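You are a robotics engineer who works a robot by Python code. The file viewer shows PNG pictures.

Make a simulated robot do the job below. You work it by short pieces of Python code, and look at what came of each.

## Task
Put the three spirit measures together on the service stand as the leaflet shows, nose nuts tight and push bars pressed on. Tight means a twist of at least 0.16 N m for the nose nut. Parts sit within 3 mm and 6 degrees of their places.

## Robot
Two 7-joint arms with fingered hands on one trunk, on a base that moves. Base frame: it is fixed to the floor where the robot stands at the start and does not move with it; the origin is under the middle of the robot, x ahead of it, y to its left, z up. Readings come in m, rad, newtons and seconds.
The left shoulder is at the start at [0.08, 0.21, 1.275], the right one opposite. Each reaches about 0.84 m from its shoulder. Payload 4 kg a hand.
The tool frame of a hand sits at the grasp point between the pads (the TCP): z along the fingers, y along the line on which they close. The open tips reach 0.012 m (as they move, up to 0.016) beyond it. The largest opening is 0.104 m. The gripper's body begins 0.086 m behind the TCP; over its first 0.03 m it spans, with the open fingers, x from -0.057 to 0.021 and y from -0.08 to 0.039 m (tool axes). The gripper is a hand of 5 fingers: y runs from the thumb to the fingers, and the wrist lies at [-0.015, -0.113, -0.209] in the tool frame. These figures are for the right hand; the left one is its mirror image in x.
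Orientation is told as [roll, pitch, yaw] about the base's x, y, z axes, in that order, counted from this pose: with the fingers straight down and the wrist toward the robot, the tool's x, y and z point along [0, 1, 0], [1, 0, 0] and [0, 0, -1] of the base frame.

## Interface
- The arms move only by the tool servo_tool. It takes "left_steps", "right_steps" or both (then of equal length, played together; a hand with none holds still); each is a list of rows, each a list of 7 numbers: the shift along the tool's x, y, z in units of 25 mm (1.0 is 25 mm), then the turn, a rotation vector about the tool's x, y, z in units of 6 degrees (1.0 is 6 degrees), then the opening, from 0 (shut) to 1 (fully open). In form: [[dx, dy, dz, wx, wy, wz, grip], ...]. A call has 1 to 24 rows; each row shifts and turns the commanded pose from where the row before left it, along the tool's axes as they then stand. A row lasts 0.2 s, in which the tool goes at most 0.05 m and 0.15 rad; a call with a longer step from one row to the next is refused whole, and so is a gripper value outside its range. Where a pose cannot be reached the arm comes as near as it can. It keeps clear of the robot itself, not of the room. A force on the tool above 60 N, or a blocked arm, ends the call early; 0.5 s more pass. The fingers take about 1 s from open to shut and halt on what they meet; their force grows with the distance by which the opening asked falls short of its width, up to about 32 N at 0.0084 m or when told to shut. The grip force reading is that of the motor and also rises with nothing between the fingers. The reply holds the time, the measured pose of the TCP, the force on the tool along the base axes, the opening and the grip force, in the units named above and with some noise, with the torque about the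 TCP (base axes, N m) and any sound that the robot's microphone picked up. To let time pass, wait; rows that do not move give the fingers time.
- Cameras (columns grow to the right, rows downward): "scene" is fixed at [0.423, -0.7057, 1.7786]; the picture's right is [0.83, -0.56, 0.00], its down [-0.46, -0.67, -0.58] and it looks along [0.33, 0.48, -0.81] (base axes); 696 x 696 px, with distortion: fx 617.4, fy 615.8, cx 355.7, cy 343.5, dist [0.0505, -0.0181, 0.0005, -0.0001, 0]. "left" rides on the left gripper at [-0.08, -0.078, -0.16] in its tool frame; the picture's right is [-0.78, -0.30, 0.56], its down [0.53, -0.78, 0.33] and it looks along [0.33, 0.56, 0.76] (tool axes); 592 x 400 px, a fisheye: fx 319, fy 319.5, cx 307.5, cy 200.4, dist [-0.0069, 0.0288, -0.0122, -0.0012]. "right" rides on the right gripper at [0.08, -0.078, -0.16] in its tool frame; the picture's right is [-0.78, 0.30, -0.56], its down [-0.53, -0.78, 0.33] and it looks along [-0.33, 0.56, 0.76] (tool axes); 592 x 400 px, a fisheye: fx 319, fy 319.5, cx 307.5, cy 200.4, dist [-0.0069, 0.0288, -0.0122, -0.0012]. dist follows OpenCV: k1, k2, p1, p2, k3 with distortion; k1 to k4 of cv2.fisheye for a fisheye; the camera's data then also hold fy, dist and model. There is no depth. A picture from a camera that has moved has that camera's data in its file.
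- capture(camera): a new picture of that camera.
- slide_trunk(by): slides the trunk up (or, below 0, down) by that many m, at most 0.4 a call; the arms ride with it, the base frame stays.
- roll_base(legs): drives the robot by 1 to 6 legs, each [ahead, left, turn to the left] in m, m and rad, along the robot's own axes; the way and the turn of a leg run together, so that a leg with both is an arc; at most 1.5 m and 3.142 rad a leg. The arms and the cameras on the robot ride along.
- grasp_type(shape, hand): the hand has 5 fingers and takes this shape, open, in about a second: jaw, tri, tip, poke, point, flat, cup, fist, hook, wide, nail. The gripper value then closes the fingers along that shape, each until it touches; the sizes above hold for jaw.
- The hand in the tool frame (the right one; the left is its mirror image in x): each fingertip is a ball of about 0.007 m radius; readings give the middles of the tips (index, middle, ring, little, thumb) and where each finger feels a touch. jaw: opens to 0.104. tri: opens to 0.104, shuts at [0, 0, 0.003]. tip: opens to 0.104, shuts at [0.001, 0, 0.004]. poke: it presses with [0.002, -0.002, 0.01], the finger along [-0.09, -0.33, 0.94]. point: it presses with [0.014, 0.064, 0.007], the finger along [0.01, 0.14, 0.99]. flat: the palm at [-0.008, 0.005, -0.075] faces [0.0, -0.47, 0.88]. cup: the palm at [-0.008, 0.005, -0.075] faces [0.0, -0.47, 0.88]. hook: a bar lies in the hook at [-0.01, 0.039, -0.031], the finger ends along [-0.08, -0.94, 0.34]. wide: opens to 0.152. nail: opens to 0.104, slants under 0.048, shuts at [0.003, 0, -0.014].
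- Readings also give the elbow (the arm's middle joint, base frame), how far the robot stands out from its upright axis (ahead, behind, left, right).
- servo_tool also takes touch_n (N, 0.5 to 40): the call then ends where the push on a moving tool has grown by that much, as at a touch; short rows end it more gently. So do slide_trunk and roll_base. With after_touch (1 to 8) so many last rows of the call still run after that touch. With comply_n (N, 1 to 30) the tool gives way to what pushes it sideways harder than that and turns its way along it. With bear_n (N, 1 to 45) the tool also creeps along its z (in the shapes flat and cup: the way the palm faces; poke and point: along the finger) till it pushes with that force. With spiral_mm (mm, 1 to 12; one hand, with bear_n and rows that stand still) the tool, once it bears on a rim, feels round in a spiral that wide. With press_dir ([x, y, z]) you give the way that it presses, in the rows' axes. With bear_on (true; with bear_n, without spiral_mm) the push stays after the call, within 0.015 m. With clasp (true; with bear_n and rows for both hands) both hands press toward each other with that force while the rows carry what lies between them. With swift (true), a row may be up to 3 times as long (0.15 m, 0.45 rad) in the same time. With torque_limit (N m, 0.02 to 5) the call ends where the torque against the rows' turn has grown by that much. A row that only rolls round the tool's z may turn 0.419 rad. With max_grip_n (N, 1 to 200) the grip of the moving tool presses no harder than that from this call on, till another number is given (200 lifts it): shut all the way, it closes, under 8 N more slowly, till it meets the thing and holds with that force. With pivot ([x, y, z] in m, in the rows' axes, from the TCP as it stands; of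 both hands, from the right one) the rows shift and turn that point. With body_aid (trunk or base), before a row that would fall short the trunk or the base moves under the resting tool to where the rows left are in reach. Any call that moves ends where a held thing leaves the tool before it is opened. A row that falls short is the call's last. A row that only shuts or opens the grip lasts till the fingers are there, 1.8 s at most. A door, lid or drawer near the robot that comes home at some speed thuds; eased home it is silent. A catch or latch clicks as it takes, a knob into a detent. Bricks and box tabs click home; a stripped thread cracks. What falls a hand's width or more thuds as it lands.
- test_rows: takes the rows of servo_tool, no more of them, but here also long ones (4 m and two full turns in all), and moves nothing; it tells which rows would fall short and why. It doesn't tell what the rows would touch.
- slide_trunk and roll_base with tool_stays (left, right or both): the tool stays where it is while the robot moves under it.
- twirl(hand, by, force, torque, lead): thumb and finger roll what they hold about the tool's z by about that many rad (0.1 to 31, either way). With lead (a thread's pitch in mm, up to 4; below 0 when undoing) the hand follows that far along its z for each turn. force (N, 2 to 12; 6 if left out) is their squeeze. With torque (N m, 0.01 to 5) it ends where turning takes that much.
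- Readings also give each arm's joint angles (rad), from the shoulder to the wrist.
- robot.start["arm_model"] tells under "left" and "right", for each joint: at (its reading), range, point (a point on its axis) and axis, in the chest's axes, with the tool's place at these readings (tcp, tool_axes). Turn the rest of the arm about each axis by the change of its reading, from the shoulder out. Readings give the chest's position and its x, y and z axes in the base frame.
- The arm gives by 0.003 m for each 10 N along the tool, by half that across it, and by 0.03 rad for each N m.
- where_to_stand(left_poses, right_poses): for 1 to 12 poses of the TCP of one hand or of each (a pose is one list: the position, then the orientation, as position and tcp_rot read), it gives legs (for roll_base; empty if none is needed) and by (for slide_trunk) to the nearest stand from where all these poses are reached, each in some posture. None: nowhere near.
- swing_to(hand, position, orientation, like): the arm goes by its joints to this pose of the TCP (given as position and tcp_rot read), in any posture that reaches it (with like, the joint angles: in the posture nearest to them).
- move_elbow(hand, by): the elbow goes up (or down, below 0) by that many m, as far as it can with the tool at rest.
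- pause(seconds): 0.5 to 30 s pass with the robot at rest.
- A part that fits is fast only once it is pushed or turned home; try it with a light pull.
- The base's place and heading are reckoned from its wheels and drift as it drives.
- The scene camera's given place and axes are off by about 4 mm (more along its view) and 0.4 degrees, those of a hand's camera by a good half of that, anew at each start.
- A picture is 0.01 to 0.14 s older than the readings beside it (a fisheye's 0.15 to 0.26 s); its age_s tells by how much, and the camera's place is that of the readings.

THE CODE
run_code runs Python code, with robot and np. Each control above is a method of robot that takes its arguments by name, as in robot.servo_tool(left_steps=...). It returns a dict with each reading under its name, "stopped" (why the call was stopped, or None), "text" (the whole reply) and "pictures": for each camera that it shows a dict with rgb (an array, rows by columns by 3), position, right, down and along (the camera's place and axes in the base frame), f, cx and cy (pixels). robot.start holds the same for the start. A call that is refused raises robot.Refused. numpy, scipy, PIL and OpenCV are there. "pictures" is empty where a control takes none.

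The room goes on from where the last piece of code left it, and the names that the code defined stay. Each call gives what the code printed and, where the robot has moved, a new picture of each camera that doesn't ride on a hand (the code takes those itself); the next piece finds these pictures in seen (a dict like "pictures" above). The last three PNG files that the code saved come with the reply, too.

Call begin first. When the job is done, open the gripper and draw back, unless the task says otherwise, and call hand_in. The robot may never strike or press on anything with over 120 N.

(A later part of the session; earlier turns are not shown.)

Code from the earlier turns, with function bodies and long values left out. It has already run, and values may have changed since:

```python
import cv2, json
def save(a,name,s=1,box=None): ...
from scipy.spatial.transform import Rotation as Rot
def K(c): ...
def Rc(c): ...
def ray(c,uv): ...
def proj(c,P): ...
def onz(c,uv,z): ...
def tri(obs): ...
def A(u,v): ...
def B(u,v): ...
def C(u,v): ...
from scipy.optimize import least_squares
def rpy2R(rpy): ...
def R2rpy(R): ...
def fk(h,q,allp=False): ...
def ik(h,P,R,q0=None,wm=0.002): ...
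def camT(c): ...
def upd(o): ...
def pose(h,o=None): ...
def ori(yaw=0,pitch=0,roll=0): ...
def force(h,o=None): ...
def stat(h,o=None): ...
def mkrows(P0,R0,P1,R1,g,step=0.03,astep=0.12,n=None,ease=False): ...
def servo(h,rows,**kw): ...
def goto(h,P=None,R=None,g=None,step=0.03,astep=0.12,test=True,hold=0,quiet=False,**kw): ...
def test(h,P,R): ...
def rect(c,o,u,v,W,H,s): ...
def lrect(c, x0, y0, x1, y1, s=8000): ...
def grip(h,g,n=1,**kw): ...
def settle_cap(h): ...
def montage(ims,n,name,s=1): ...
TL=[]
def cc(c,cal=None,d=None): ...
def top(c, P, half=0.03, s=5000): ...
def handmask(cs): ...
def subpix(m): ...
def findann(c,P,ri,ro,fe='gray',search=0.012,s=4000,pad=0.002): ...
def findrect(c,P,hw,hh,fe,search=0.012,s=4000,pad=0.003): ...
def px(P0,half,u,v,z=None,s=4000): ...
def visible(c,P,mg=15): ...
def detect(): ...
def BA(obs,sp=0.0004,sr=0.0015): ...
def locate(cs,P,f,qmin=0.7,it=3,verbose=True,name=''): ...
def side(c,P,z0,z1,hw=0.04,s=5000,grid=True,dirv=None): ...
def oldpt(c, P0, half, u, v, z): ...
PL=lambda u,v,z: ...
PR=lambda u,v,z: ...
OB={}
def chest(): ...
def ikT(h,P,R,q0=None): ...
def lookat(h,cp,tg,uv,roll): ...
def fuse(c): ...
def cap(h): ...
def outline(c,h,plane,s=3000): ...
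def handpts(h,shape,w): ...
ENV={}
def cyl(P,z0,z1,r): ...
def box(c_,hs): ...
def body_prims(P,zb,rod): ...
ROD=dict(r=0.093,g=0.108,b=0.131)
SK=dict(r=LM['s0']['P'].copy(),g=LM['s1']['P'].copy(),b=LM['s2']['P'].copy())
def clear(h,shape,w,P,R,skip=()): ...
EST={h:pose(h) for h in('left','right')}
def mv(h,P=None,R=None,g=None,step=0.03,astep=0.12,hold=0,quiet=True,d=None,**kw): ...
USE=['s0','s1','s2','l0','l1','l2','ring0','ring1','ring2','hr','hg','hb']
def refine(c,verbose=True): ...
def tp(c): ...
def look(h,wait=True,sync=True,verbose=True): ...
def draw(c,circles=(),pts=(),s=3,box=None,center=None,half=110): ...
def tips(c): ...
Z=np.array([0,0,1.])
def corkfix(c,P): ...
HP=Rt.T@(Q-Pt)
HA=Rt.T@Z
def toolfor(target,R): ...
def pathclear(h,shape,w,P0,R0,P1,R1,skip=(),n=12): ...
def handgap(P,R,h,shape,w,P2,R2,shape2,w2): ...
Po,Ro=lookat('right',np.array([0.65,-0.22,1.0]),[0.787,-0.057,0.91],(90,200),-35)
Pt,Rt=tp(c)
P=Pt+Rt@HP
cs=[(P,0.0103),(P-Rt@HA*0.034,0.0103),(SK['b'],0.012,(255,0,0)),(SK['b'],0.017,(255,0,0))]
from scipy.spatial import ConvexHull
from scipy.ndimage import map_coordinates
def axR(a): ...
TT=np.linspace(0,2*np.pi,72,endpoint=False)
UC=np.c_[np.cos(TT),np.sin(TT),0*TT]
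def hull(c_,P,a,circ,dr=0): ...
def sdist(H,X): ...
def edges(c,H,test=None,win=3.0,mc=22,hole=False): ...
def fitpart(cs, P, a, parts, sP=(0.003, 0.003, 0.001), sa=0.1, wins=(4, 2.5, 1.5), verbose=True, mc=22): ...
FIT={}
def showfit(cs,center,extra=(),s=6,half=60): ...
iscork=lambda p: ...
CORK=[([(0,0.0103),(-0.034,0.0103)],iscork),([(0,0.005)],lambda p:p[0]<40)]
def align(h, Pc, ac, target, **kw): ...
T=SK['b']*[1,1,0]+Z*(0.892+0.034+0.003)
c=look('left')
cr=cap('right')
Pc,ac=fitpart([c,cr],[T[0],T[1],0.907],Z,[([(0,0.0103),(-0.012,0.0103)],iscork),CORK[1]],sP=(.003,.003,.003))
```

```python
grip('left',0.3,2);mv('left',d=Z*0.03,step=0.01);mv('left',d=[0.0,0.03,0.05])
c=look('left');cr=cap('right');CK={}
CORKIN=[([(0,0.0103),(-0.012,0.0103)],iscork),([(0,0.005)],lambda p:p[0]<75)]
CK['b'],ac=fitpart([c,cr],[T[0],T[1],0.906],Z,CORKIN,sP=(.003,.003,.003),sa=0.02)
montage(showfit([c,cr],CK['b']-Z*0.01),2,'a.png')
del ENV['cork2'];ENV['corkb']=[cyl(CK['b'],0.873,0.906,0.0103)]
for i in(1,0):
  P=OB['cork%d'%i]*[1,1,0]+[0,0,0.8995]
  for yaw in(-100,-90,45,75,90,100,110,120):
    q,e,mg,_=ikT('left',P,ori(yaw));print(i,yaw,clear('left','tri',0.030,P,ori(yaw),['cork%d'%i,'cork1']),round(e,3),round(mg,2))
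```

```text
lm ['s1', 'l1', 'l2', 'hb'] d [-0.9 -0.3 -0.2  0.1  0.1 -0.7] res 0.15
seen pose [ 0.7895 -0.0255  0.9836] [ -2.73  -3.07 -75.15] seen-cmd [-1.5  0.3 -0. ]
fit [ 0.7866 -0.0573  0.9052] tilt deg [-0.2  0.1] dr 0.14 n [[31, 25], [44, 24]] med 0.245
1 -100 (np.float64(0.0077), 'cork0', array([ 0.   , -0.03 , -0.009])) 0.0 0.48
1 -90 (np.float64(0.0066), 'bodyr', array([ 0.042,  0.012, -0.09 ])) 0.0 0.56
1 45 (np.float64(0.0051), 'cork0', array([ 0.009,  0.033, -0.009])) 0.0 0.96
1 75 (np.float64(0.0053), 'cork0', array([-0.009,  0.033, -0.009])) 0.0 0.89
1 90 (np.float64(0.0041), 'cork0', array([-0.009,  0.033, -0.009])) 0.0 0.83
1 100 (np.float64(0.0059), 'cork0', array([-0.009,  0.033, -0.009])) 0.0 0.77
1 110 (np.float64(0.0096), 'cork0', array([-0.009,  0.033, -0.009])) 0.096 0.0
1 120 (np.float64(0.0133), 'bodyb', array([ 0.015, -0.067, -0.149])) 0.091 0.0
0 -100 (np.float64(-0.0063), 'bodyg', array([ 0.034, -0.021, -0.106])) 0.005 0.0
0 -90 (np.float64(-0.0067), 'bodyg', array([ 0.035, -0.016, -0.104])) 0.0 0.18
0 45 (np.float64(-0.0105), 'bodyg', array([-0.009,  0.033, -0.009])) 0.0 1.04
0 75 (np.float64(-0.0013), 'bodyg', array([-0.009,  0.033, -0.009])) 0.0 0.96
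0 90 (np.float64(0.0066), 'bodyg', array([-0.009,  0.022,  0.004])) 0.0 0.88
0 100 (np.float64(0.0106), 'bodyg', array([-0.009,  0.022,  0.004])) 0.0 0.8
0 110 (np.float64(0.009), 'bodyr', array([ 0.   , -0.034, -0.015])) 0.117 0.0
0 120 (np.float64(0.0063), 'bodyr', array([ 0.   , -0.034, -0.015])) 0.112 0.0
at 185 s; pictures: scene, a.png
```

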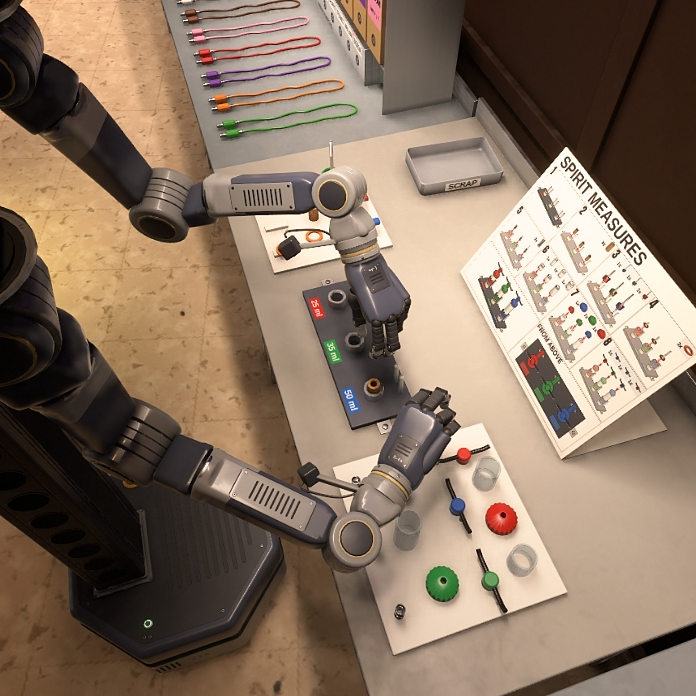

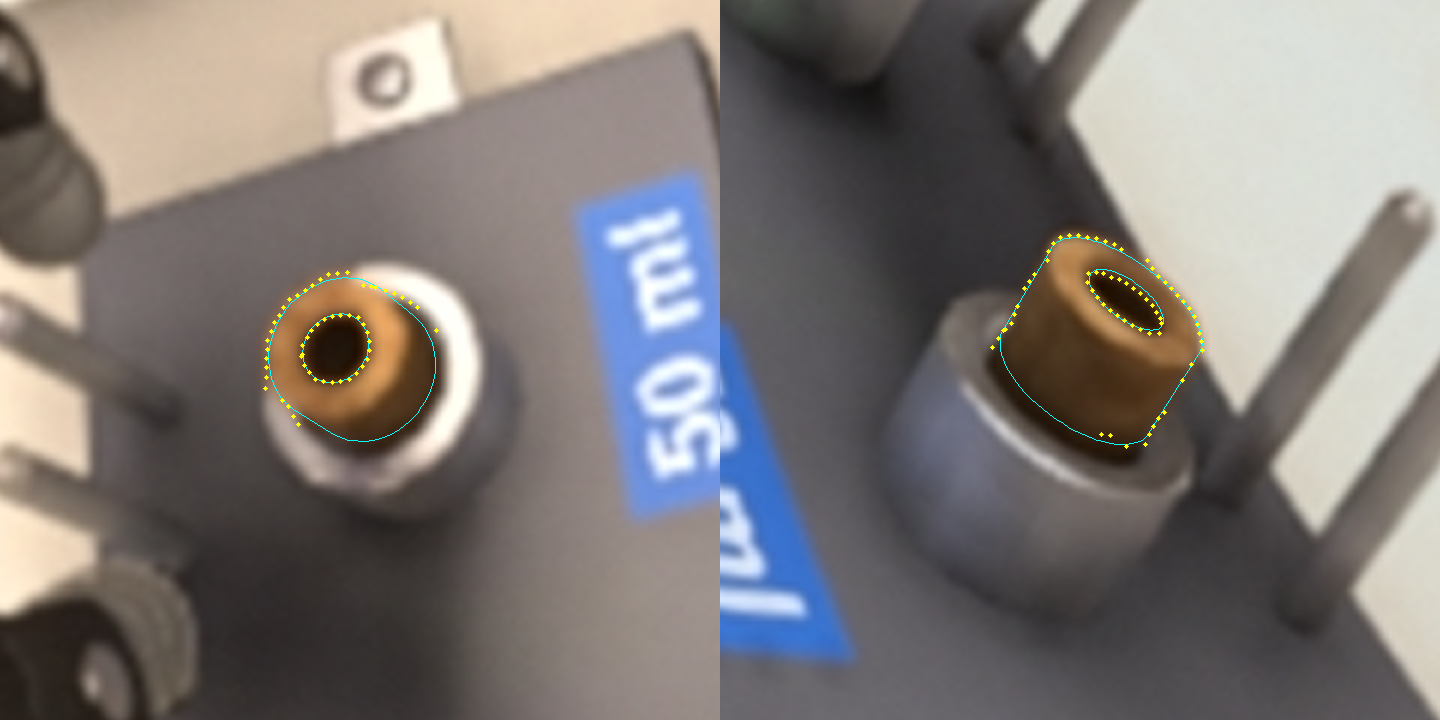

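```python
USE.remove('s2')
def servo_to(h,P,R,tol=0.0006,n=3,axes=(1,1,1)):
    for i in range(n):
        c=look(h,verbose=False);e=(np.array(P)-EST[h][0])*axes
        if np.linalg.norm(e)<tol or i==n-1:break
        mv(h,EST[h][0]+e,R,step=0.003)
    print('servo err mm',(e*1000).round(1),'tries',i);return c
def pick_cork(i,yaw):
    P=OB['cork%d'%i].copy();R=ori(yaw);Pg=P-R[:,1]*0.000;Pg[2]=0.8995
    mv('left',[0.75,0.22,1.08],ori(0),g=0.31);mv('left',[P[0]-0.02,P[1],1.08],R);mv('left',Pg+Z*0.06);mv('left',Pg+Z*0.02,step=0.015)
    servo_to('left',Pg+Z*0.02,R,0.001,2)
    o=mv('left',Pg,R,step=0.006,touch_n=4);assert not o['stopped']
    c=servo_to('left',Pg,R,0.0008,2)
    o=grip('left',0.0,1,max_grip_n=10);upd(robot.pause(seconds=1));stat('left')
    c=look('left');Pc,ac=fitpart([c],P,Z,CORK,sP=(.003,.003,.0004));Pt,Rt=tp(c)
    return Rt.T@(Pc-Pt),Rt.T@ac,c
def over_socket(n,HP,HA):
    mv('left',d=Z*0.02,step=0.007);mv('left',d=Z*0.05);mv('left',d=[-0.03,0,0.11])
    mv('left',[0.76,0.2,1.05],ori(0))
    R=ori(-75);R=axR(R@HA).T@R;T=SK[n]*[1,1,0]+Z*(0.892+0.033+0.005)
    mv('left',T+Z*0.06-R@HP,R);mv('left',T-R@HP,R,step=0.02)
    c=look('left');cr=cap('right');Pt,Rt=tp(c)
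    Pc,ac=fitpart([c,cr],Pt+Rt@HP,Rt@HA,CORK);montage(showfit([c,cr],Pc-Z*0.015,[(SK[n],0.012,(255,0,0))]),2,'a.png');print(T)
    return Pc,ac
CORK[0]=([(0,0.0103),(-0.033,0.0103)],iscork)
Po,Ro=lookat('right',np.array([0.63,-0.13,1.0]),[0.787,0.07,0.91],(90,200),-35);print(Po,clear('right','tri',0.02,Po,Ro),ikT('right',Po,Ro)[1:3],handgap(Po,Ro,'right','tri',0.02,np.array([0.787,0.048,0.905]),ori(-75),'tri',0.03))
HP,HA,c=pick_cork(1,75);print(HP,HA);save(showfit([c],OB['cork1'])[0],'b.png')
```

```text
[ 0.818  -0.0798  0.9856] (np.float64(0.0415), 'stand', array([-0.   , -0.017,  0.003])) (np.float64(6.099852954958467e-06), np.float64(0.9272050949143307)) 0.0699065148346917
left t 193.7 P [0.8085 0.3914 0.9154] rpy [ 0.1  0.5 75.3] F [0.2 0.3 1.6] T [-0.01  0.05  0.02] w 0.0316 gf 0.0 stopped: None
    left joints allow a turn about the tool's z of: [4.014, -1.92]
    meas-cmd [ 0.9 -0.7 -4.1] 0.59
servo err mm [ 1.7  0.7 -0.1] tries 1
servo err mm [-0.8 -0.1 -0.6] tries 1
left t 200.6 P [0.8065 0.392  0.8996] rpy [-0.3  0.  74.8] F [ 0.3  0.5 -0.1] T [-0.   -0.02 -0.02] w 0.0129 gf 10.1 stopped: None
    left_mean force: [0.11, 0.17, -0.25] | left_touch: [[-0.0063, 0.0094, 0.0037], [0.0059, 0.0098, 0.0038], -, -, [0.0009, -0.0096, 0.0032]] | right_mean force: [0.04, 0.17, 0.01]
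lm ['ring1'] d [ 0.3 -0.3 -0.2  0.  -0.   0.1] res 0.05
seen pose [0.8077 0.3918 0.8995] [-0.27  0.06 74.78] seen-cmd [-0.7 -0.5 -0.6]
fit [0.8071 0.3934 0.9004] tilt deg [-0.2  2.1] dr 0.07 n [[65, 0]] med 0.105
[ 0.001   0.0014 -0.0009] [ 0.0083  0.0334 -0.9994]
at 201 s; pictures: scene, b.png
```

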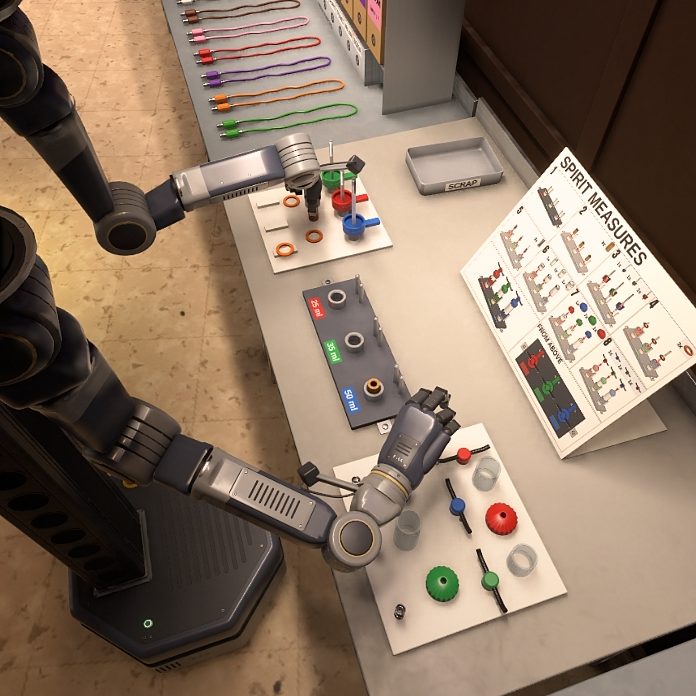

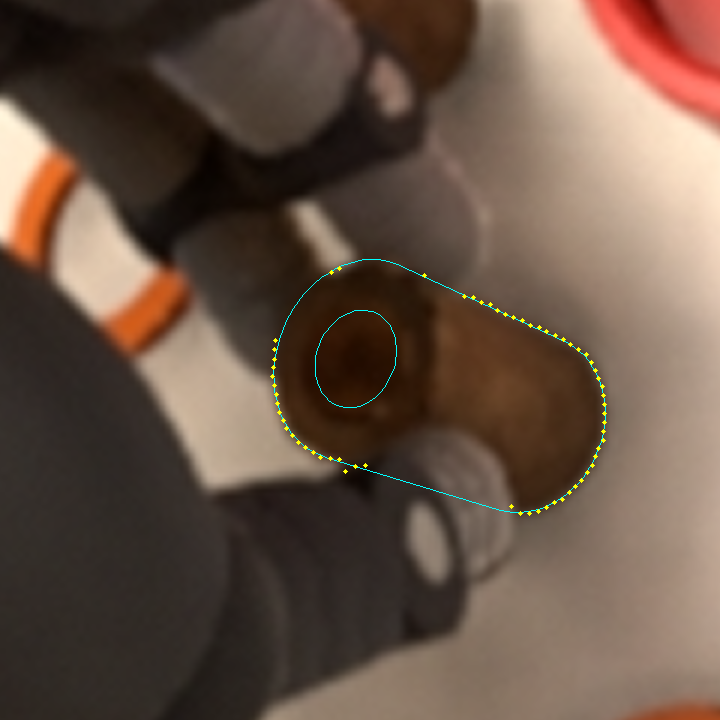

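```python
mv('right',Po+Z*0.01,Ro);look('right')
Pc,ac=over_socket('g',HP,HA)
```

```text
lm ['l1'] d [-0.   0.5  0.6  0.3  0.1 -0.1] res 0.07
seen pose [ 0.8187 -0.081   0.9959] [-11.1  -56.03  49.01] seen-cmd [ 0.7 -1.3  0.3]
lm ['l1', 'l2', 'hb'] d [-0.7 -0.7  0.4 -0.6  0.2  1.2] res 0.49
seen pose [0.7841 0.0478 0.9288] [  0.56  -1.78 -74.82] seen-cmd [-1.3 -1.1 -0.3]
fit [0.7841 0.0479 0.9303] tilt deg [0.4 0.5] dr 0.11 n [[40, 29], [54, 11]] med 0.16
[0.7867 0.0478 0.93  ]
at 214 s; pictures: scene, a.png
```

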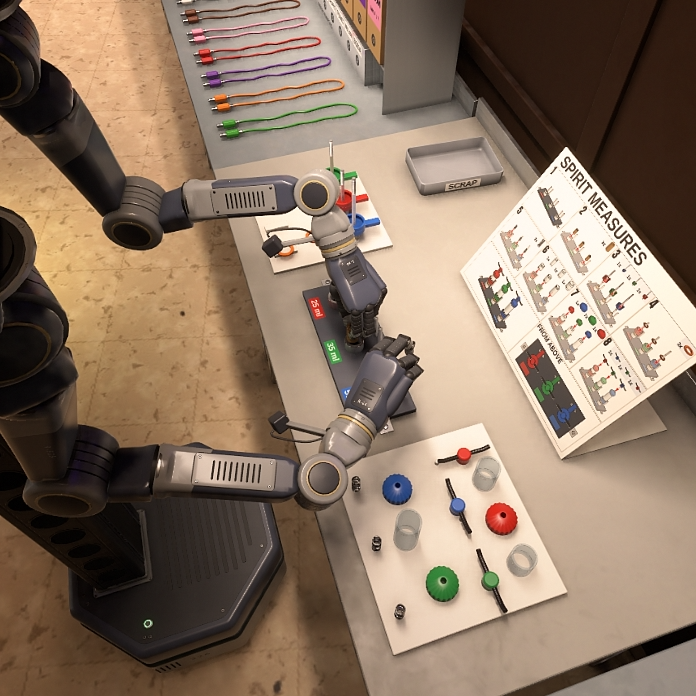

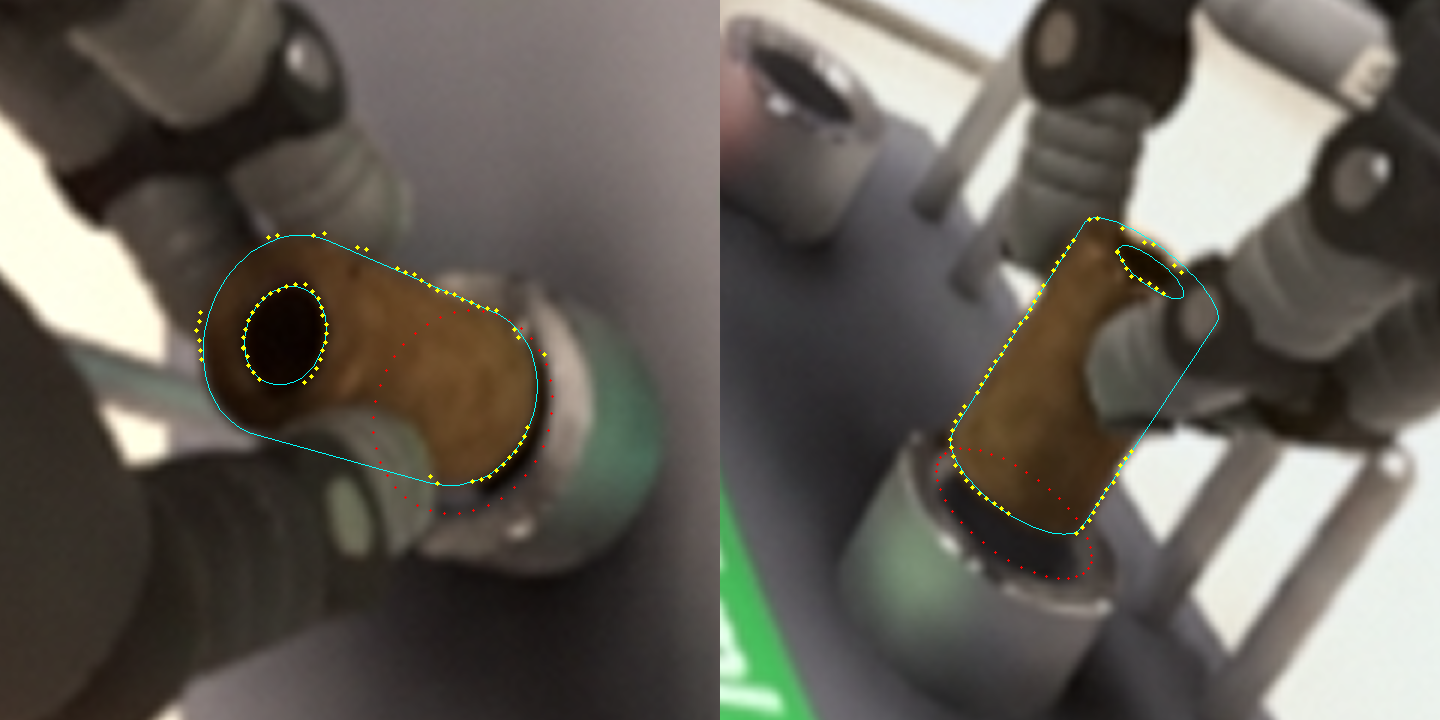

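```python
def both(h):
    c=look(h,verbose=False);o_='right' if h=='left' else 'left';c2=cap(o_);refine(c2,False);return [c,c2]
def insert_cork(n,Pc,ac):
    T=SK[n]*[1,1,0]+Z*(0.892+0.033+0.003)
    for k in range(3):
        align('left',Pc,ac,T,step=0.003,astep=0.04)
        cs=both('left');Pc,ac=fitpart(cs,T,Z,CORK);e=(Pc-ac*0.025-T)[:2];print('err',e*1000)
        if np.linalg.norm(e)<0.0008:break
    assert np.linalg.norm(e)<0.0012
    o=mv('left',d=np.r_[-e,-0.008],step=0.003,touch_n=3);assert not o['stopped']
    cs=both('left');Pt,Rt=tp(cs[0]);print('mid',Pt)
    o=mv('left',d=-Z*0.02,step=0.003,touch_n=3,quiet=False)
    cs=both('left');Pc,ac=fitpart(cs,[T[0],T[1],0.9055],Z,[CORKIN[0],CORK[1]],sP=(.003,.003,.003))
    assert Pc[2]<0.9075
    grip('left',0.3,2);mv('left',d=Z*0.03,step=0.01);mv('left',d=[0.0,0.03,0.05])
    cs=both('left');CK[n],ac=fitpart(cs,[T[0],T[1],0.9055],Z,CORKIN,sP=(.003,.003,.003),sa=0.02)
    montage(showfit(cs,CK[n]-Z*0.01),2,'a.png');ENV['cork'+n]=[cyl(CK[n],0.873,0.906,0.0103)]
USE.remove('s1');USE.remove('hb')
insert_cork('g',Pc,ac);del ENV['cork1']
```

```text
fit [0.7847 0.0484 0.9286] tilt deg [-2.2 -0. ] dr 0.03 n [[29, 18], [48, 10]] med 0.25
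err [-0.9966  0.5886]
fit [0.7861 0.0477 0.9284] tilt deg [-0.4 -0.6] dr 0.08 n [[35, 17], [41, 11]] med 0.345
err [-0.3508  0.0797]
mid [0.7891 0.0477 0.9174]
left t 219.7 P [0.7879 0.0477 0.9047] rpy [ -1.   -1.  -75.3] F [-0.5  0.5  0.6] T [-0.01 -0.02  0.  ] w 0.0123 gf 10.1 stopped: stopped in row 7 (left hand): the force on the tool changed by as much as was asked; the commanded pose now lies on the row's line, as far along as the tool got
    left_touch: [[-0.0059, 0.0078, 0.004], [0.006, 0.0075, 0.0031], -, -, [-0.0008, -0.0096, 0.0032]] | left joints allow a turn about the tool's z of: [1.396, -3.316] | stopped in row 7 (left hand): the force on the tool changed by as much as was asked; the commanded pose now lies on the row's line, as far along as the tool got
    meas-cmd [-1.2  0.   7.3] 0.15
fit [0.7873 0.0477 0.9063] tilt deg [-0.9  1.8] dr 0.3 n [[10, 18], [18, 11]] med 0.37
fit [0.787  0.0478 0.9058] tilt deg [-0.1  0. ] dr 0.12 n [[29, 25], [38, 20]] med 0.225
at 224 s; pictures: scene, a.png
```

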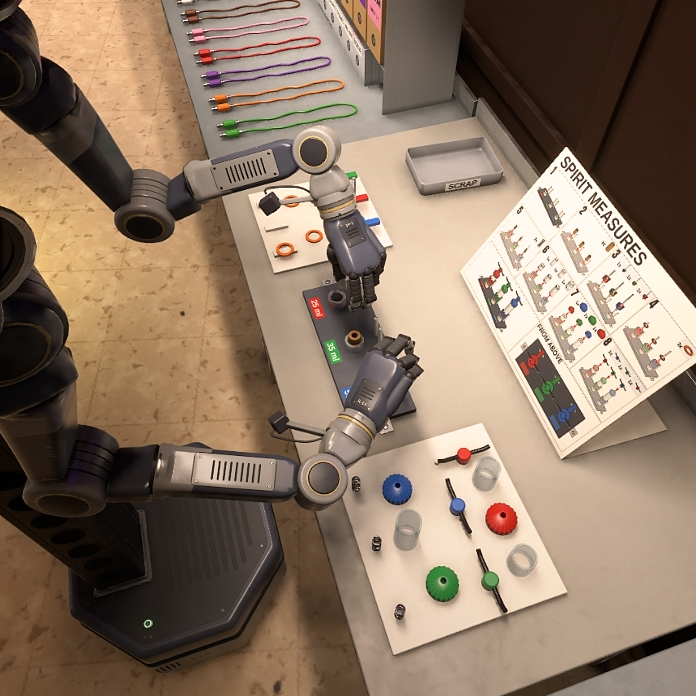

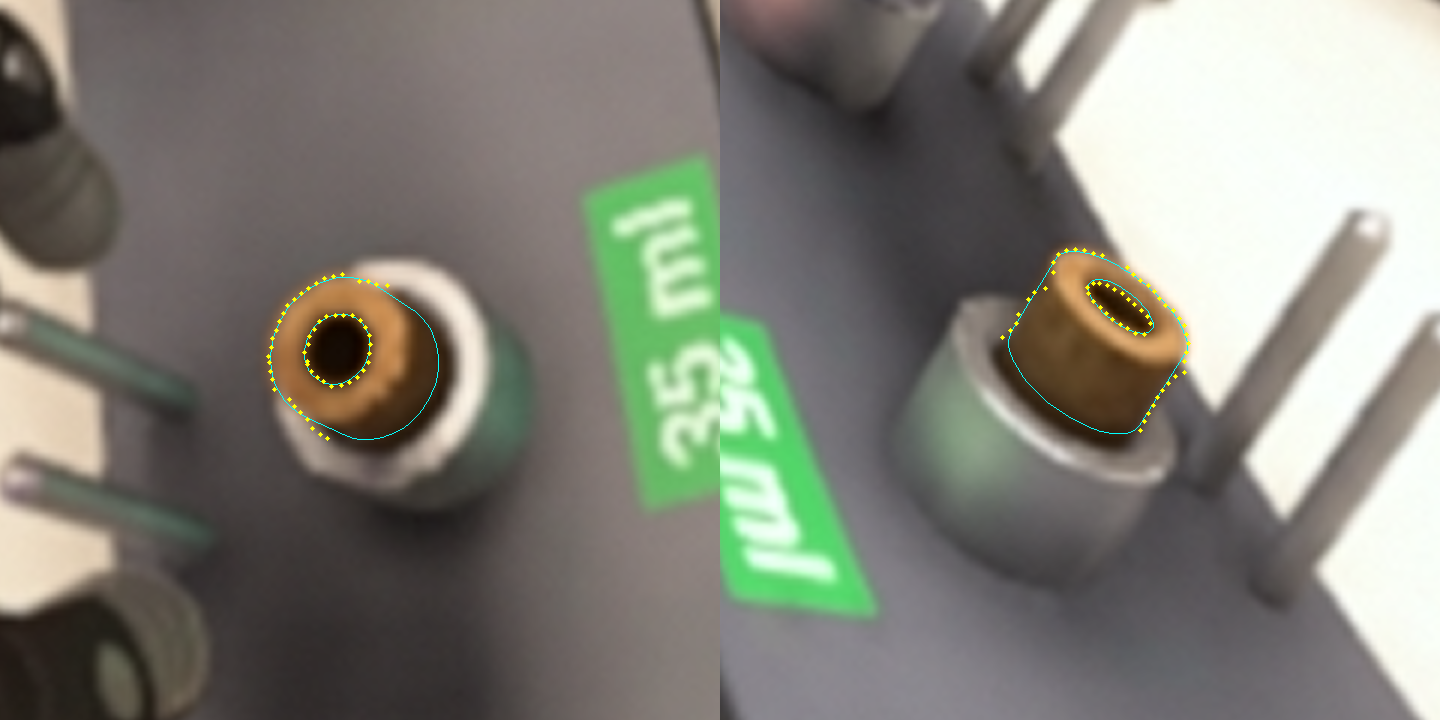

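```python
P=OB['cork0']*[1,1,0]+Z*0.8995
print(pathclear('left','tri',0.032,P+[-0.02,0,0.18],ori(97),P+Z*0.06,ori(97),['cork0']),pathclear('left','tri',0.032,P+Z*0.06,ori(97),P,ori(97),['cork0']))
HP,HA,c=pick_cork(0,97);print(HP,HA);save(showfit([c],OB['cork0'])[0],'b.png')
```

```text
(np.float64(0.0291), 'bodyg', array([-0.009,  0.023,  0.004])) (np.float64(0.0096), 'bodyg', array([-0.009,  0.023,  0.004]))
servo err mm [ 0.3 -0.9  0.3] tries 1
servo err mm [ 0.   1.1 -0.4] tries 1
left t 239.5 P [0.8252 0.4408 0.9004] rpy [-0.3 -0.1 96.8] F [ 0.1  0.4 -0.1] T [-0.01 -0.02  0.  ] w 0.0121 gf 9.8 stopped: None
    left_mean force: [-0.06, 0.38, -0.18] | left_touch: [[-0.0058, 0.0073, 0.0038], [0.0055, 0.0097, 0.004], -, -, [0.0005, -0.0094, 0.0037]] | right_mean force: [-0.15, 0.14, -0.11]
no landmarks
seen pose [0.825  0.4415 0.9   ] [-0.34 -0.11 96.75] seen-cmd [-0.1 -0.   0.1]
fit [0.8267 0.4416 0.9009] tilt deg [9.4 1.2] dr 0.17 n [[28, 6]] med 0.215
[-0.0017 -0.0001 -0.0009] [-0.1717  0.0027 -0.9851]
at 240 s; pictures: scene, b.png
```

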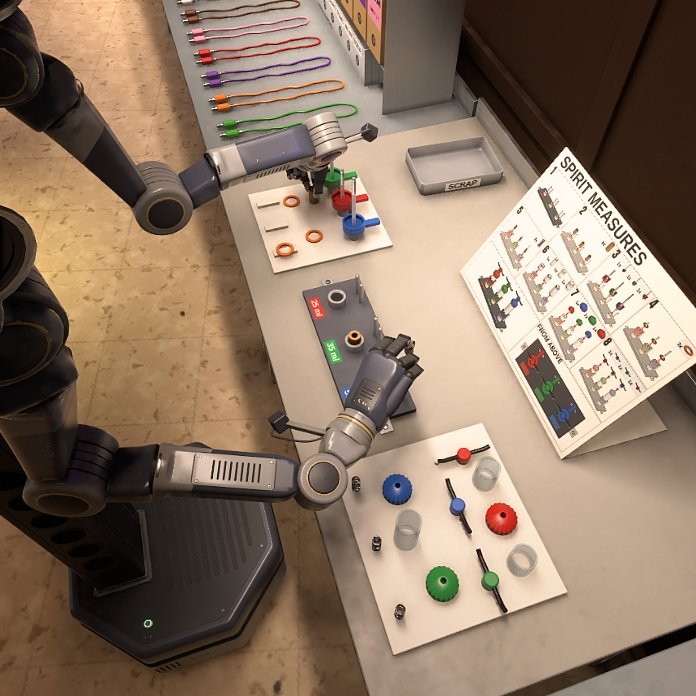

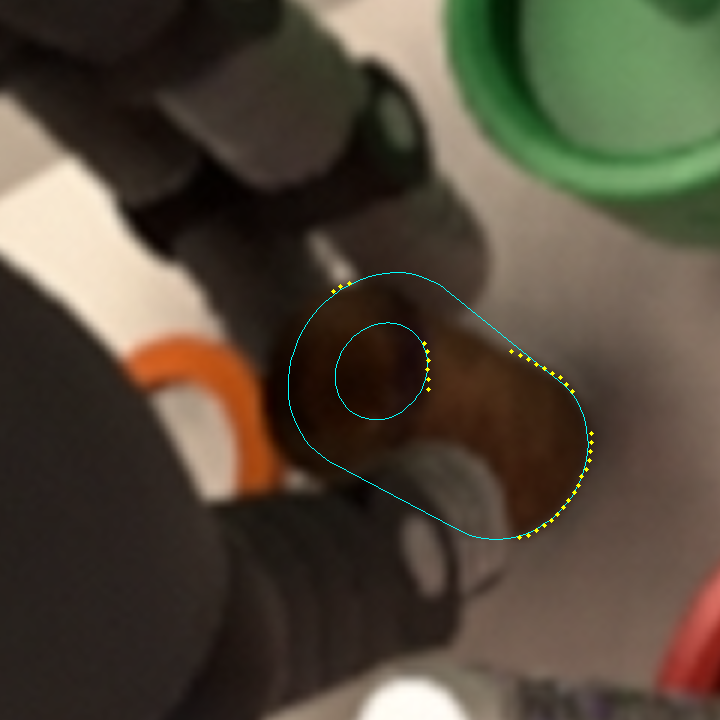

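```python
HP=np.array([0.001,0.0005,-0.0008]);HA=np.array([0,0.02,-1.]);HA/=np.linalg.norm(HA)
Po,Ro=lookat('right',np.array([0.63,-0.03,1.0]),[0.787,0.16,0.91],(90,200),-35);print(Po,clear('right','tri',0.02,Po,Ro),ikT('right',Po,Ro)[1:3],handgap(Po,Ro,'right','tri',0.02,np.array([0.787,0.153,0.905]),ori(-75),'tri',0.03))
Pc,ac=over_socket('r',HP,HA)
mv('right',Po+Z*0.01,Ro);cs=both('left');Pc,ac=fitpart(cs,Pc,ac,CORK);montage(showfit(cs,Pc-Z*0.015,[(SK['r'],0.012,(255,0,0))]),2,'a.png')
```

```text
[0.8191 0.0154 0.9841] (np.float64(0.0437), 'stand', array([-0.   , -0.017,  0.003])) (np.float64(1.0380719968326638e-05), np.float64(0.8665372510431597)) 0.07903074409042084
lm ['l0', 'l1', 'l2'] d [-0.2 -0.2  0.3 -0.   0.1 -0.3] res 0.13
seen pose [0.7832 0.151  0.9307] [ -0.1   -1.32 -75.  ] seen-cmd [-2.  -2.   1.5]
fit [0.7846 0.1514 0.9317] tilt deg [-1.9  1.3] dr 0.09 n [[46, 15], [44, 0]] med 0.21
[0.7863 0.1528 0.93  ]
fit [0.7846 0.1512 0.9327] tilt deg [-1.6 -0.2] dr 0.04 n [[40, 15], [56, 5]] med 0.19
at 253 s; pictures: scene, a.png
```

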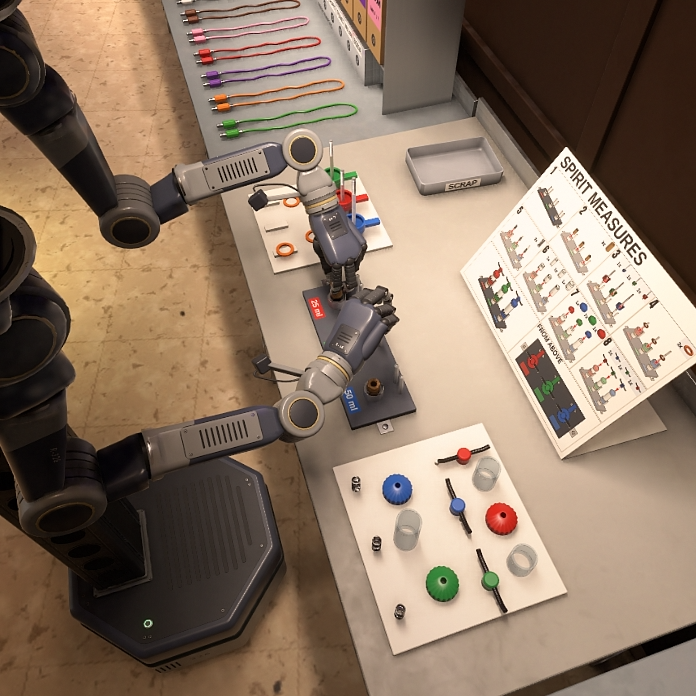

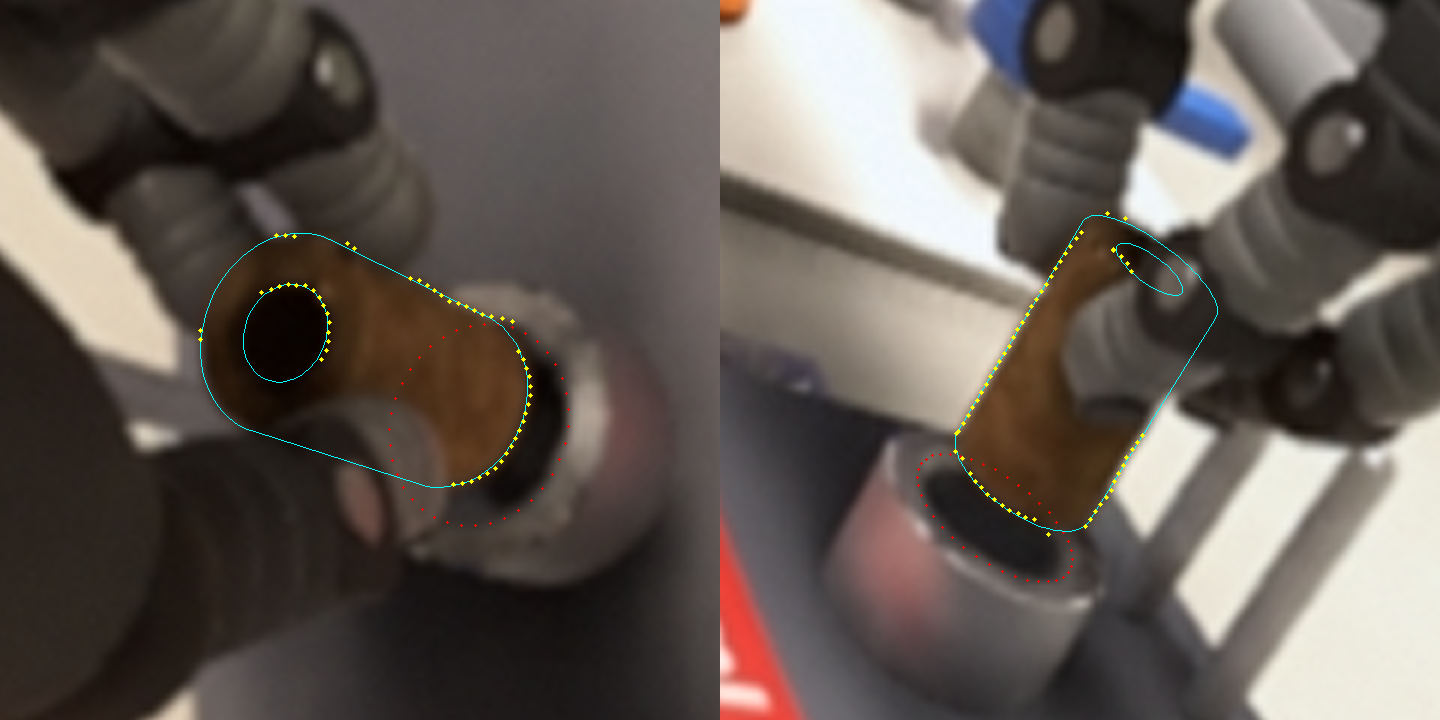

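```python
USE.remove('s0')
insert_cork('r',Pc,ac);del ENV['cork0'];print(CK)
```

```text
fit [0.7866 0.1536 0.9282] tilt deg [-0.2 -0. ] dr 0.16 n [[47, 18], [48, 5]] med 0.255
err [0.3515 0.7471]
fit [0.7873 0.1532 0.9275] tilt deg [0.1 0.6] dr 0.07 n [[49, 15], [46, 4]] med 0.255
err [0.8897 0.1614]
fit [0.7855 0.1529 0.9277] tilt deg [-1.  -0.3] dr 0.05 n [[45, 16], [48, 5]] med 0.215
err [-0.4224  0.2616]
mid [0.7842 0.1529 0.918 ]
left t 259.2 P [0.7852 0.1535 0.9054] rpy [ -1.5  -0.6 -74.9] F [0.2 0.6 0.2] T [-0.03 -0.02 -0.01] w 0.0109 gf 10.2 stopped: stopped in row 7 (left hand): the force on the tool changed by as much as was asked; the commanded pose now lies on the row's line, as far along as the tool got
    left_touch: [[-0.0061, 0.0074, 0.0041], [0.0075, 0.009, 0.0035], -, -, [0.0006, -0.01, 0.0032]] | left joints allow a turn about the tool's z of: [2.094, -4.014] | stopped in row 7 (left hand): the force on the tool changed by as much as was asked; the commanded pose now lies on the row's line, as far along as the tool got
    meas-cmd [1.  0.6 7.4] 0.1
fit [0.7865 0.1536 0.9062] tilt deg [-4.   1.2] dr -0.02 n [[22, 20], [14, 4]] med 0.22
fit [0.7859 0.1522 0.9043] tilt deg [-4.  -8.4] dr 0.98 n [[51, 24], [58, 8]] med 0.39
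{'b': array([ 0.7866, -0.0573,  0.9052]), 'g': array([0.787 , 0.0478, 0.9058]), 'r': array([0.7859, 0.1522, 0.9043])}
at 264 s; pictures: scene, a.png
```

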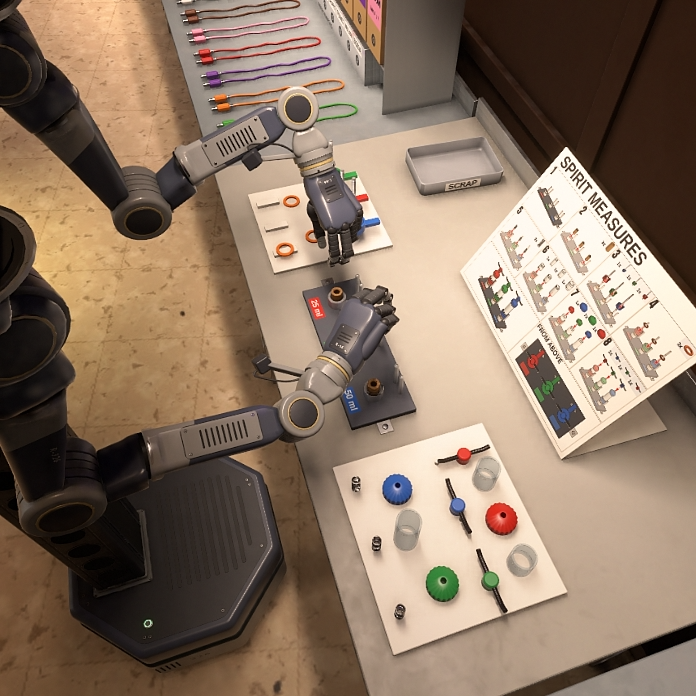

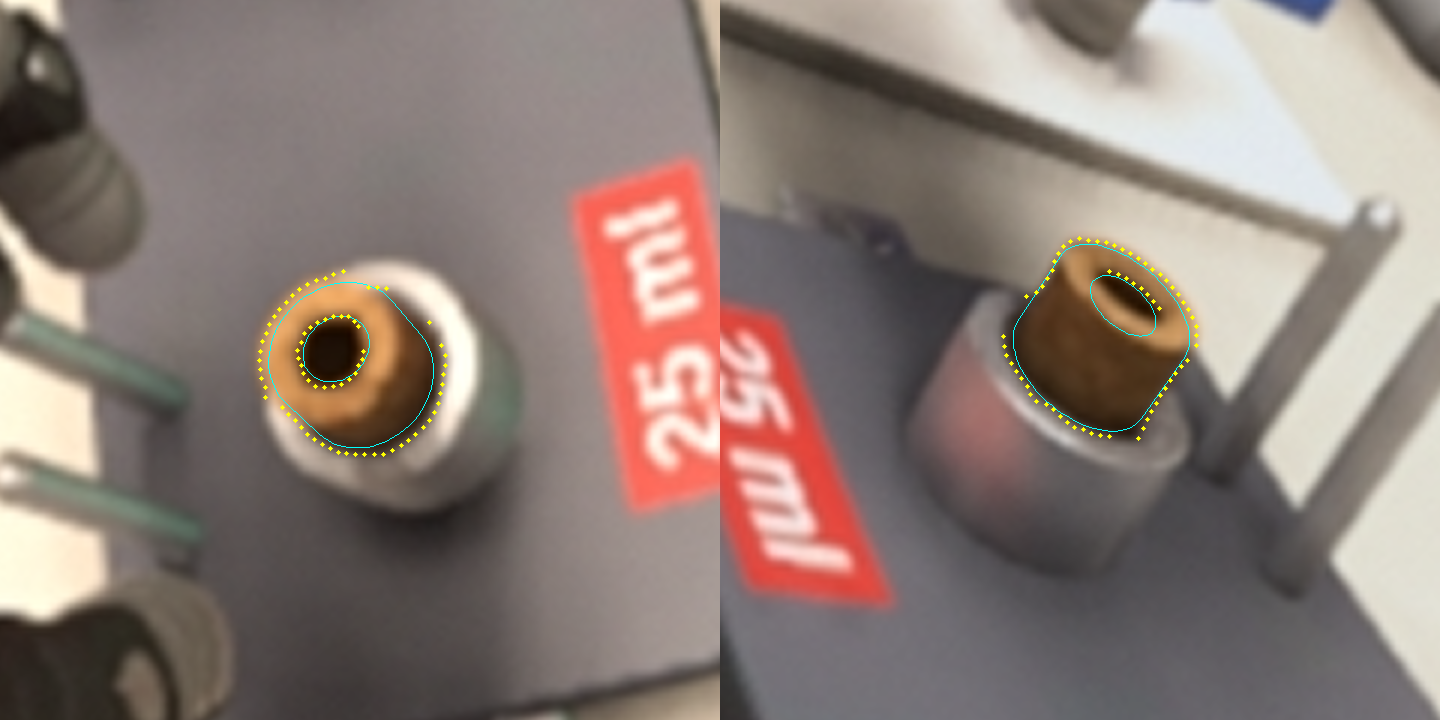

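```python
cs=both('left')
CK['r']=locate(cs,[0.7863,0.1528,0.9055],lambda c,P:findann(c,P,0.0,0.005,'dark',0.004,pad=0.002),0.6,name='corkr')
montage([side(cs[1],SK['r']+[0.04,s*0.0115,0],0.865,0.945,0.02,8000) for s in(1,-1)]+[side(cs[0],SK['r']+[0.04,s*0.0115,0],0.865,0.945,0.02,8000) for s in(1,-1)],4,'a.png')
def lean(h,yaw,al): return ori(yaw)@Rot.from_rotvec([0,np.radians(al)*(-1 if h=='left' else 1),0]).as_matrix()
print(lean('left',0,30).T@Z)
def tcp_for(ballmid,R): return np.array(ballmid)-R[:,2]*0.0035
for yaw in(45,60,75,90):
  for al in(30,40,50):
    R=lean('left',yaw,al);out=[]
    for n in 'bgr':
        P=tcp_for(OB['body'+n]*[1,1,0]+Z*0.900,R);q,e,mg,_=ikT('left',P,R);out.append('%s %s %.2f'%(n,'%.4f %s'%clear('left','tri',0.058,P,R)[:2],mg if e<1e-3 else -1))
    for n in 'br':
        P=tcp_for(SK[n]*[1,1,0]+Z*0.917,R);q,e,mg,_=ikT('left',P,R);out.append('S%s %s %.2f'%(n,'%.4f %s'%clear('left','tri',0.058,P,R)[:2],mg if e<1e-3 else -1))
    print(yaw,al,out)
```

```text
corkr [0.7863 0.1529 0.9057] 2 [0.2 0.2]
[-0.5    0.    -0.866]
45 30 ['b 0.0040 bodyr 1.15', 'g 0.0058 bodyg 1.17', 'r 0.0035 bodyg 1.22', 'Sb 0.0021 stand 0.77', 'Sr 0.0021 stand 0.89']
45 40 ['b -0.0005 bodyr 1.17', 'g 0.0060 bodyg 1.11', 'r -0.0008 bodyg 1.26', 'Sb 0.0029 stand 0.77', 'Sr 0.0029 stand 0.88']
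45 50 ['b -0.0062 bodyr 1.19', 'g 0.0060 bodyg 1.01', 'r -0.0064 bodyg 1.19', 'Sb 0.0040 stand 0.58', 'Sr 0.0040 stand 0.80']
60 30 ['b -0.0020 bodyr 1.15', 'g 0.0060 bodyg 1.24', 'r -0.0023 bodyg 1.18', 'Sb 0.0117 stand 0.64', 'Sr 0.0117 stand 0.81']
60 40 ['b -0.0059 bodyr 1.14', 'g 0.0060 bodyg 1.22', 'r -0.0060 bodyg 1.19', 'Sb 0.0125 stand 0.41', 'Sr 0.0125 stand 0.84']
60 50 ['b -0.0087 bodyr 1.13', 'g 0.0060 bodyg 1.16', 'r -0.0088 bodyg 1.20', 'Sb 0.0135 stand 0.47', 'Sr 0.0135 stand 0.81']
75 30 ['b -0.0030 bodyr 1.08', 'g 0.0060 bodyg 1.25', 'r -0.0029 bodyg 1.20', 'Sb 0.0204 corkb 0.16', 'Sr 0.0205 corkr 0.50']
75 40 ['b -0.0043 bodyr 1.10', 'g 0.0060 bodyg 1.26', 'r -0.0041 bodyg 1.19', 'Sb 0.0200 corkb 0.24', 'Sr 0.0202 stand 0.72']
75 50 ['b -0.0048 bodyr 0.64', 'g 0.0060 bodyg 1.22', 'r -0.0044 bodyg 1.19', 'Sb 0.0193 stand 0.31', 'Sr 0.0193 stand 0.79']
90 30 ['b 0.0026 bodyr 0.97', 'g 0.0023 bodyr 1.19', 'r 0.0025 bodyg 1.12', 'Sb 0.0203 corkb -1.00', 'Sr 0.0206 corkr 0.31']
90 40 ['b 0.0025 bodyr -1.00', 'g 0.0023 bodyr 1.22', 'r 0.0025 bodyg -1.00', 'Sb 0.0199 corkb 0.02', 'Sr 0.0202 stand 0.46']
90 50 ['b 0.0025 bodyr 0.00', 'g 0.0028 bodyr 0.63', 'r 0.0025 bodyg 0.80', 'Sb 0.0193 stand 0.03', 'Sr 0.0193 stand 0.59']
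at 264 s; pictures: scene, a.png
```

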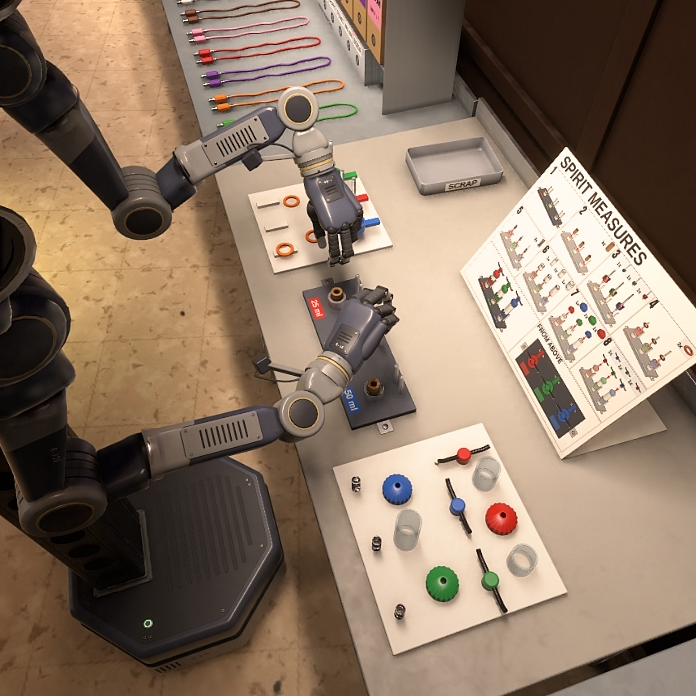

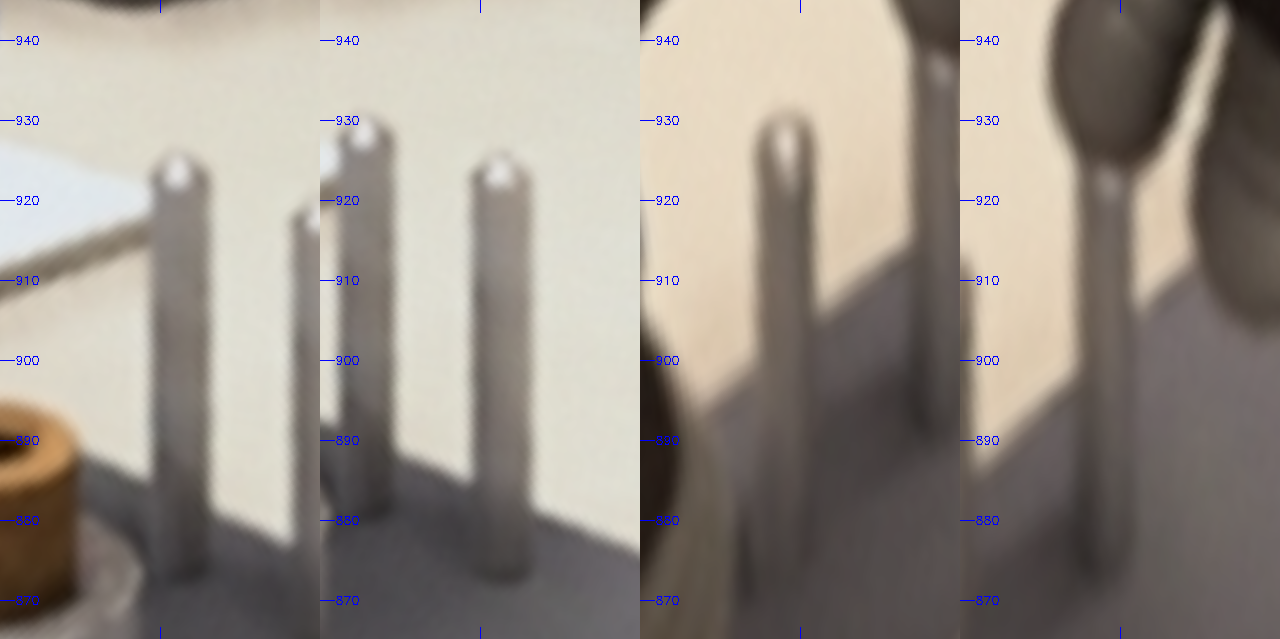

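```python
ENV['stand']=ENV['stand'][:4]+[cyl(P+[0.043,s*0.0118,0],0.873,0.928,0.0036) for P in SK.values() for s in(-1,1)]
ENV['tmp']=body_prims(SK['g'],0.906,ROD['g'])
for yaw,al in((55,35),(60,35),(55,30)):
    R=lean('left',yaw,al);P=tcp_for(SK['b']*[1,1,0]+Z*0.917,R);print(clear('left','tri',0.058,P,R,['stand','corkb']),clear('left','tri',0.058,P,R),ikT('left',P,R)[1:3],ikT('left',P+Z*0.06,R)[1:3])
del ENV['tmp']
isg=lambda p:p[1]>1.25*p[0] and p[1]>1.15*p[2];isr=lambda p:p[0]>1.7*p[1] and p[0]>1.7*p[2];isb=lambda p:p[2]>1.3*p[0]
ISC=dict(r=isr,g=isg,b=isb)
def BODY(n): return [([(0,0.023),(-0.022,0.023)],ISC[n])]
for n in 'grb':
    P,a=fitpart([TL[1],TL[2],TL[3],TL[4],TL[7]],OB['body'+n],Z,BODY(n),sa=0.02);OB['body'+n]=P
Rb=lean('left',56,35)
Pg=tcp_for(OB['bodyg']*[1,1,0]+Z*0.900,Rb);back=-Rb[:,2]
print(pathclear('left','tri',0.066,Pg+back*0.08,Rb,Pg,Rb))
mv('right',d=[-0.02,-0.1,0.02]);mv('left',[0.74,0.25,1.09],ori(0),g=0.63);mv('left',[0.74,0.48,1.05],Rb);mv('left',Pg+back*0.09,Rb);mv('left',Pg+back*0.04,Rb,step=0.015)
c=servo_to('left',Pg+back*0.04,Rb,0.001,2)
P,a=fitpart([c],OB['bodyg'],Z,BODY('g'),sP=(.003,.003,.0004),sa=0.01);save(draw(c,[(OB['bodyg'],0.023)],tips(c),s=2),'a.png')
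```

```text
(np.float64(0.02), 'tmp', array([ 0.009,  0.05 , -0.034])) (np.float64(0.0103), 'stand', array([-0.009,  0.036,  0.004])) (np.float64(7.551098291594603e-06), np.float64(0.7127603900660535)) (np.float64(6.892887492691638e-06), np.float64(0.5932508219749224))
(np.float64(0.0196), 'tmp', array([ 0.009,  0.05 , -0.034])) (np.float64(0.0135), 'stand', array([-0.009,  0.036,  0.004])) (np.float64(8.578928129119424e-06), np.float64(0.651692287085472)) (np.float64(7.77534688022606e-06), np.float64(0.5530954891321156))
(np.float64(0.0226), 'tmp', array([ 0.009,  0.05 , -0.034])) (np.float64(0.0099), 'stand', array([-0.009,  0.036,  0.004])) (np.float64(6.585958836942659e-06), np.float64(0.6707618876790344)) (np.float64(6.734656093078684e-06), np.float64(0.5547342926832572))
fit [0.8714 0.4636 0.9133] tilt deg [3.6 2.9] dr -0.76 n [[51], [51], [50], [62], [47]] med 0.255
fit [0.8718 0.3888 0.913 ] tilt deg [2.8 3. ] dr -0.91 n [[71], [78], [40], [90], [59]] med 0.29
fit [0.872  0.3131 0.9131] tilt deg [ 4.8 -1.9] dr -0.71 n [[44], [50], [47], [72], [57]] med 0.26
(np.float64(0.0093), 'bodyg', array([ 0.   , -0.04 ,  0.003]))
servo err mm [-0.7  0.2 -0.6] tries 1
fit [0.8703 0.4627 0.9132] tilt deg [-0.3 -0. ] dr -0.14 n [[73]] med 0.12
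at 275 s; pictures: scene, a.png
```

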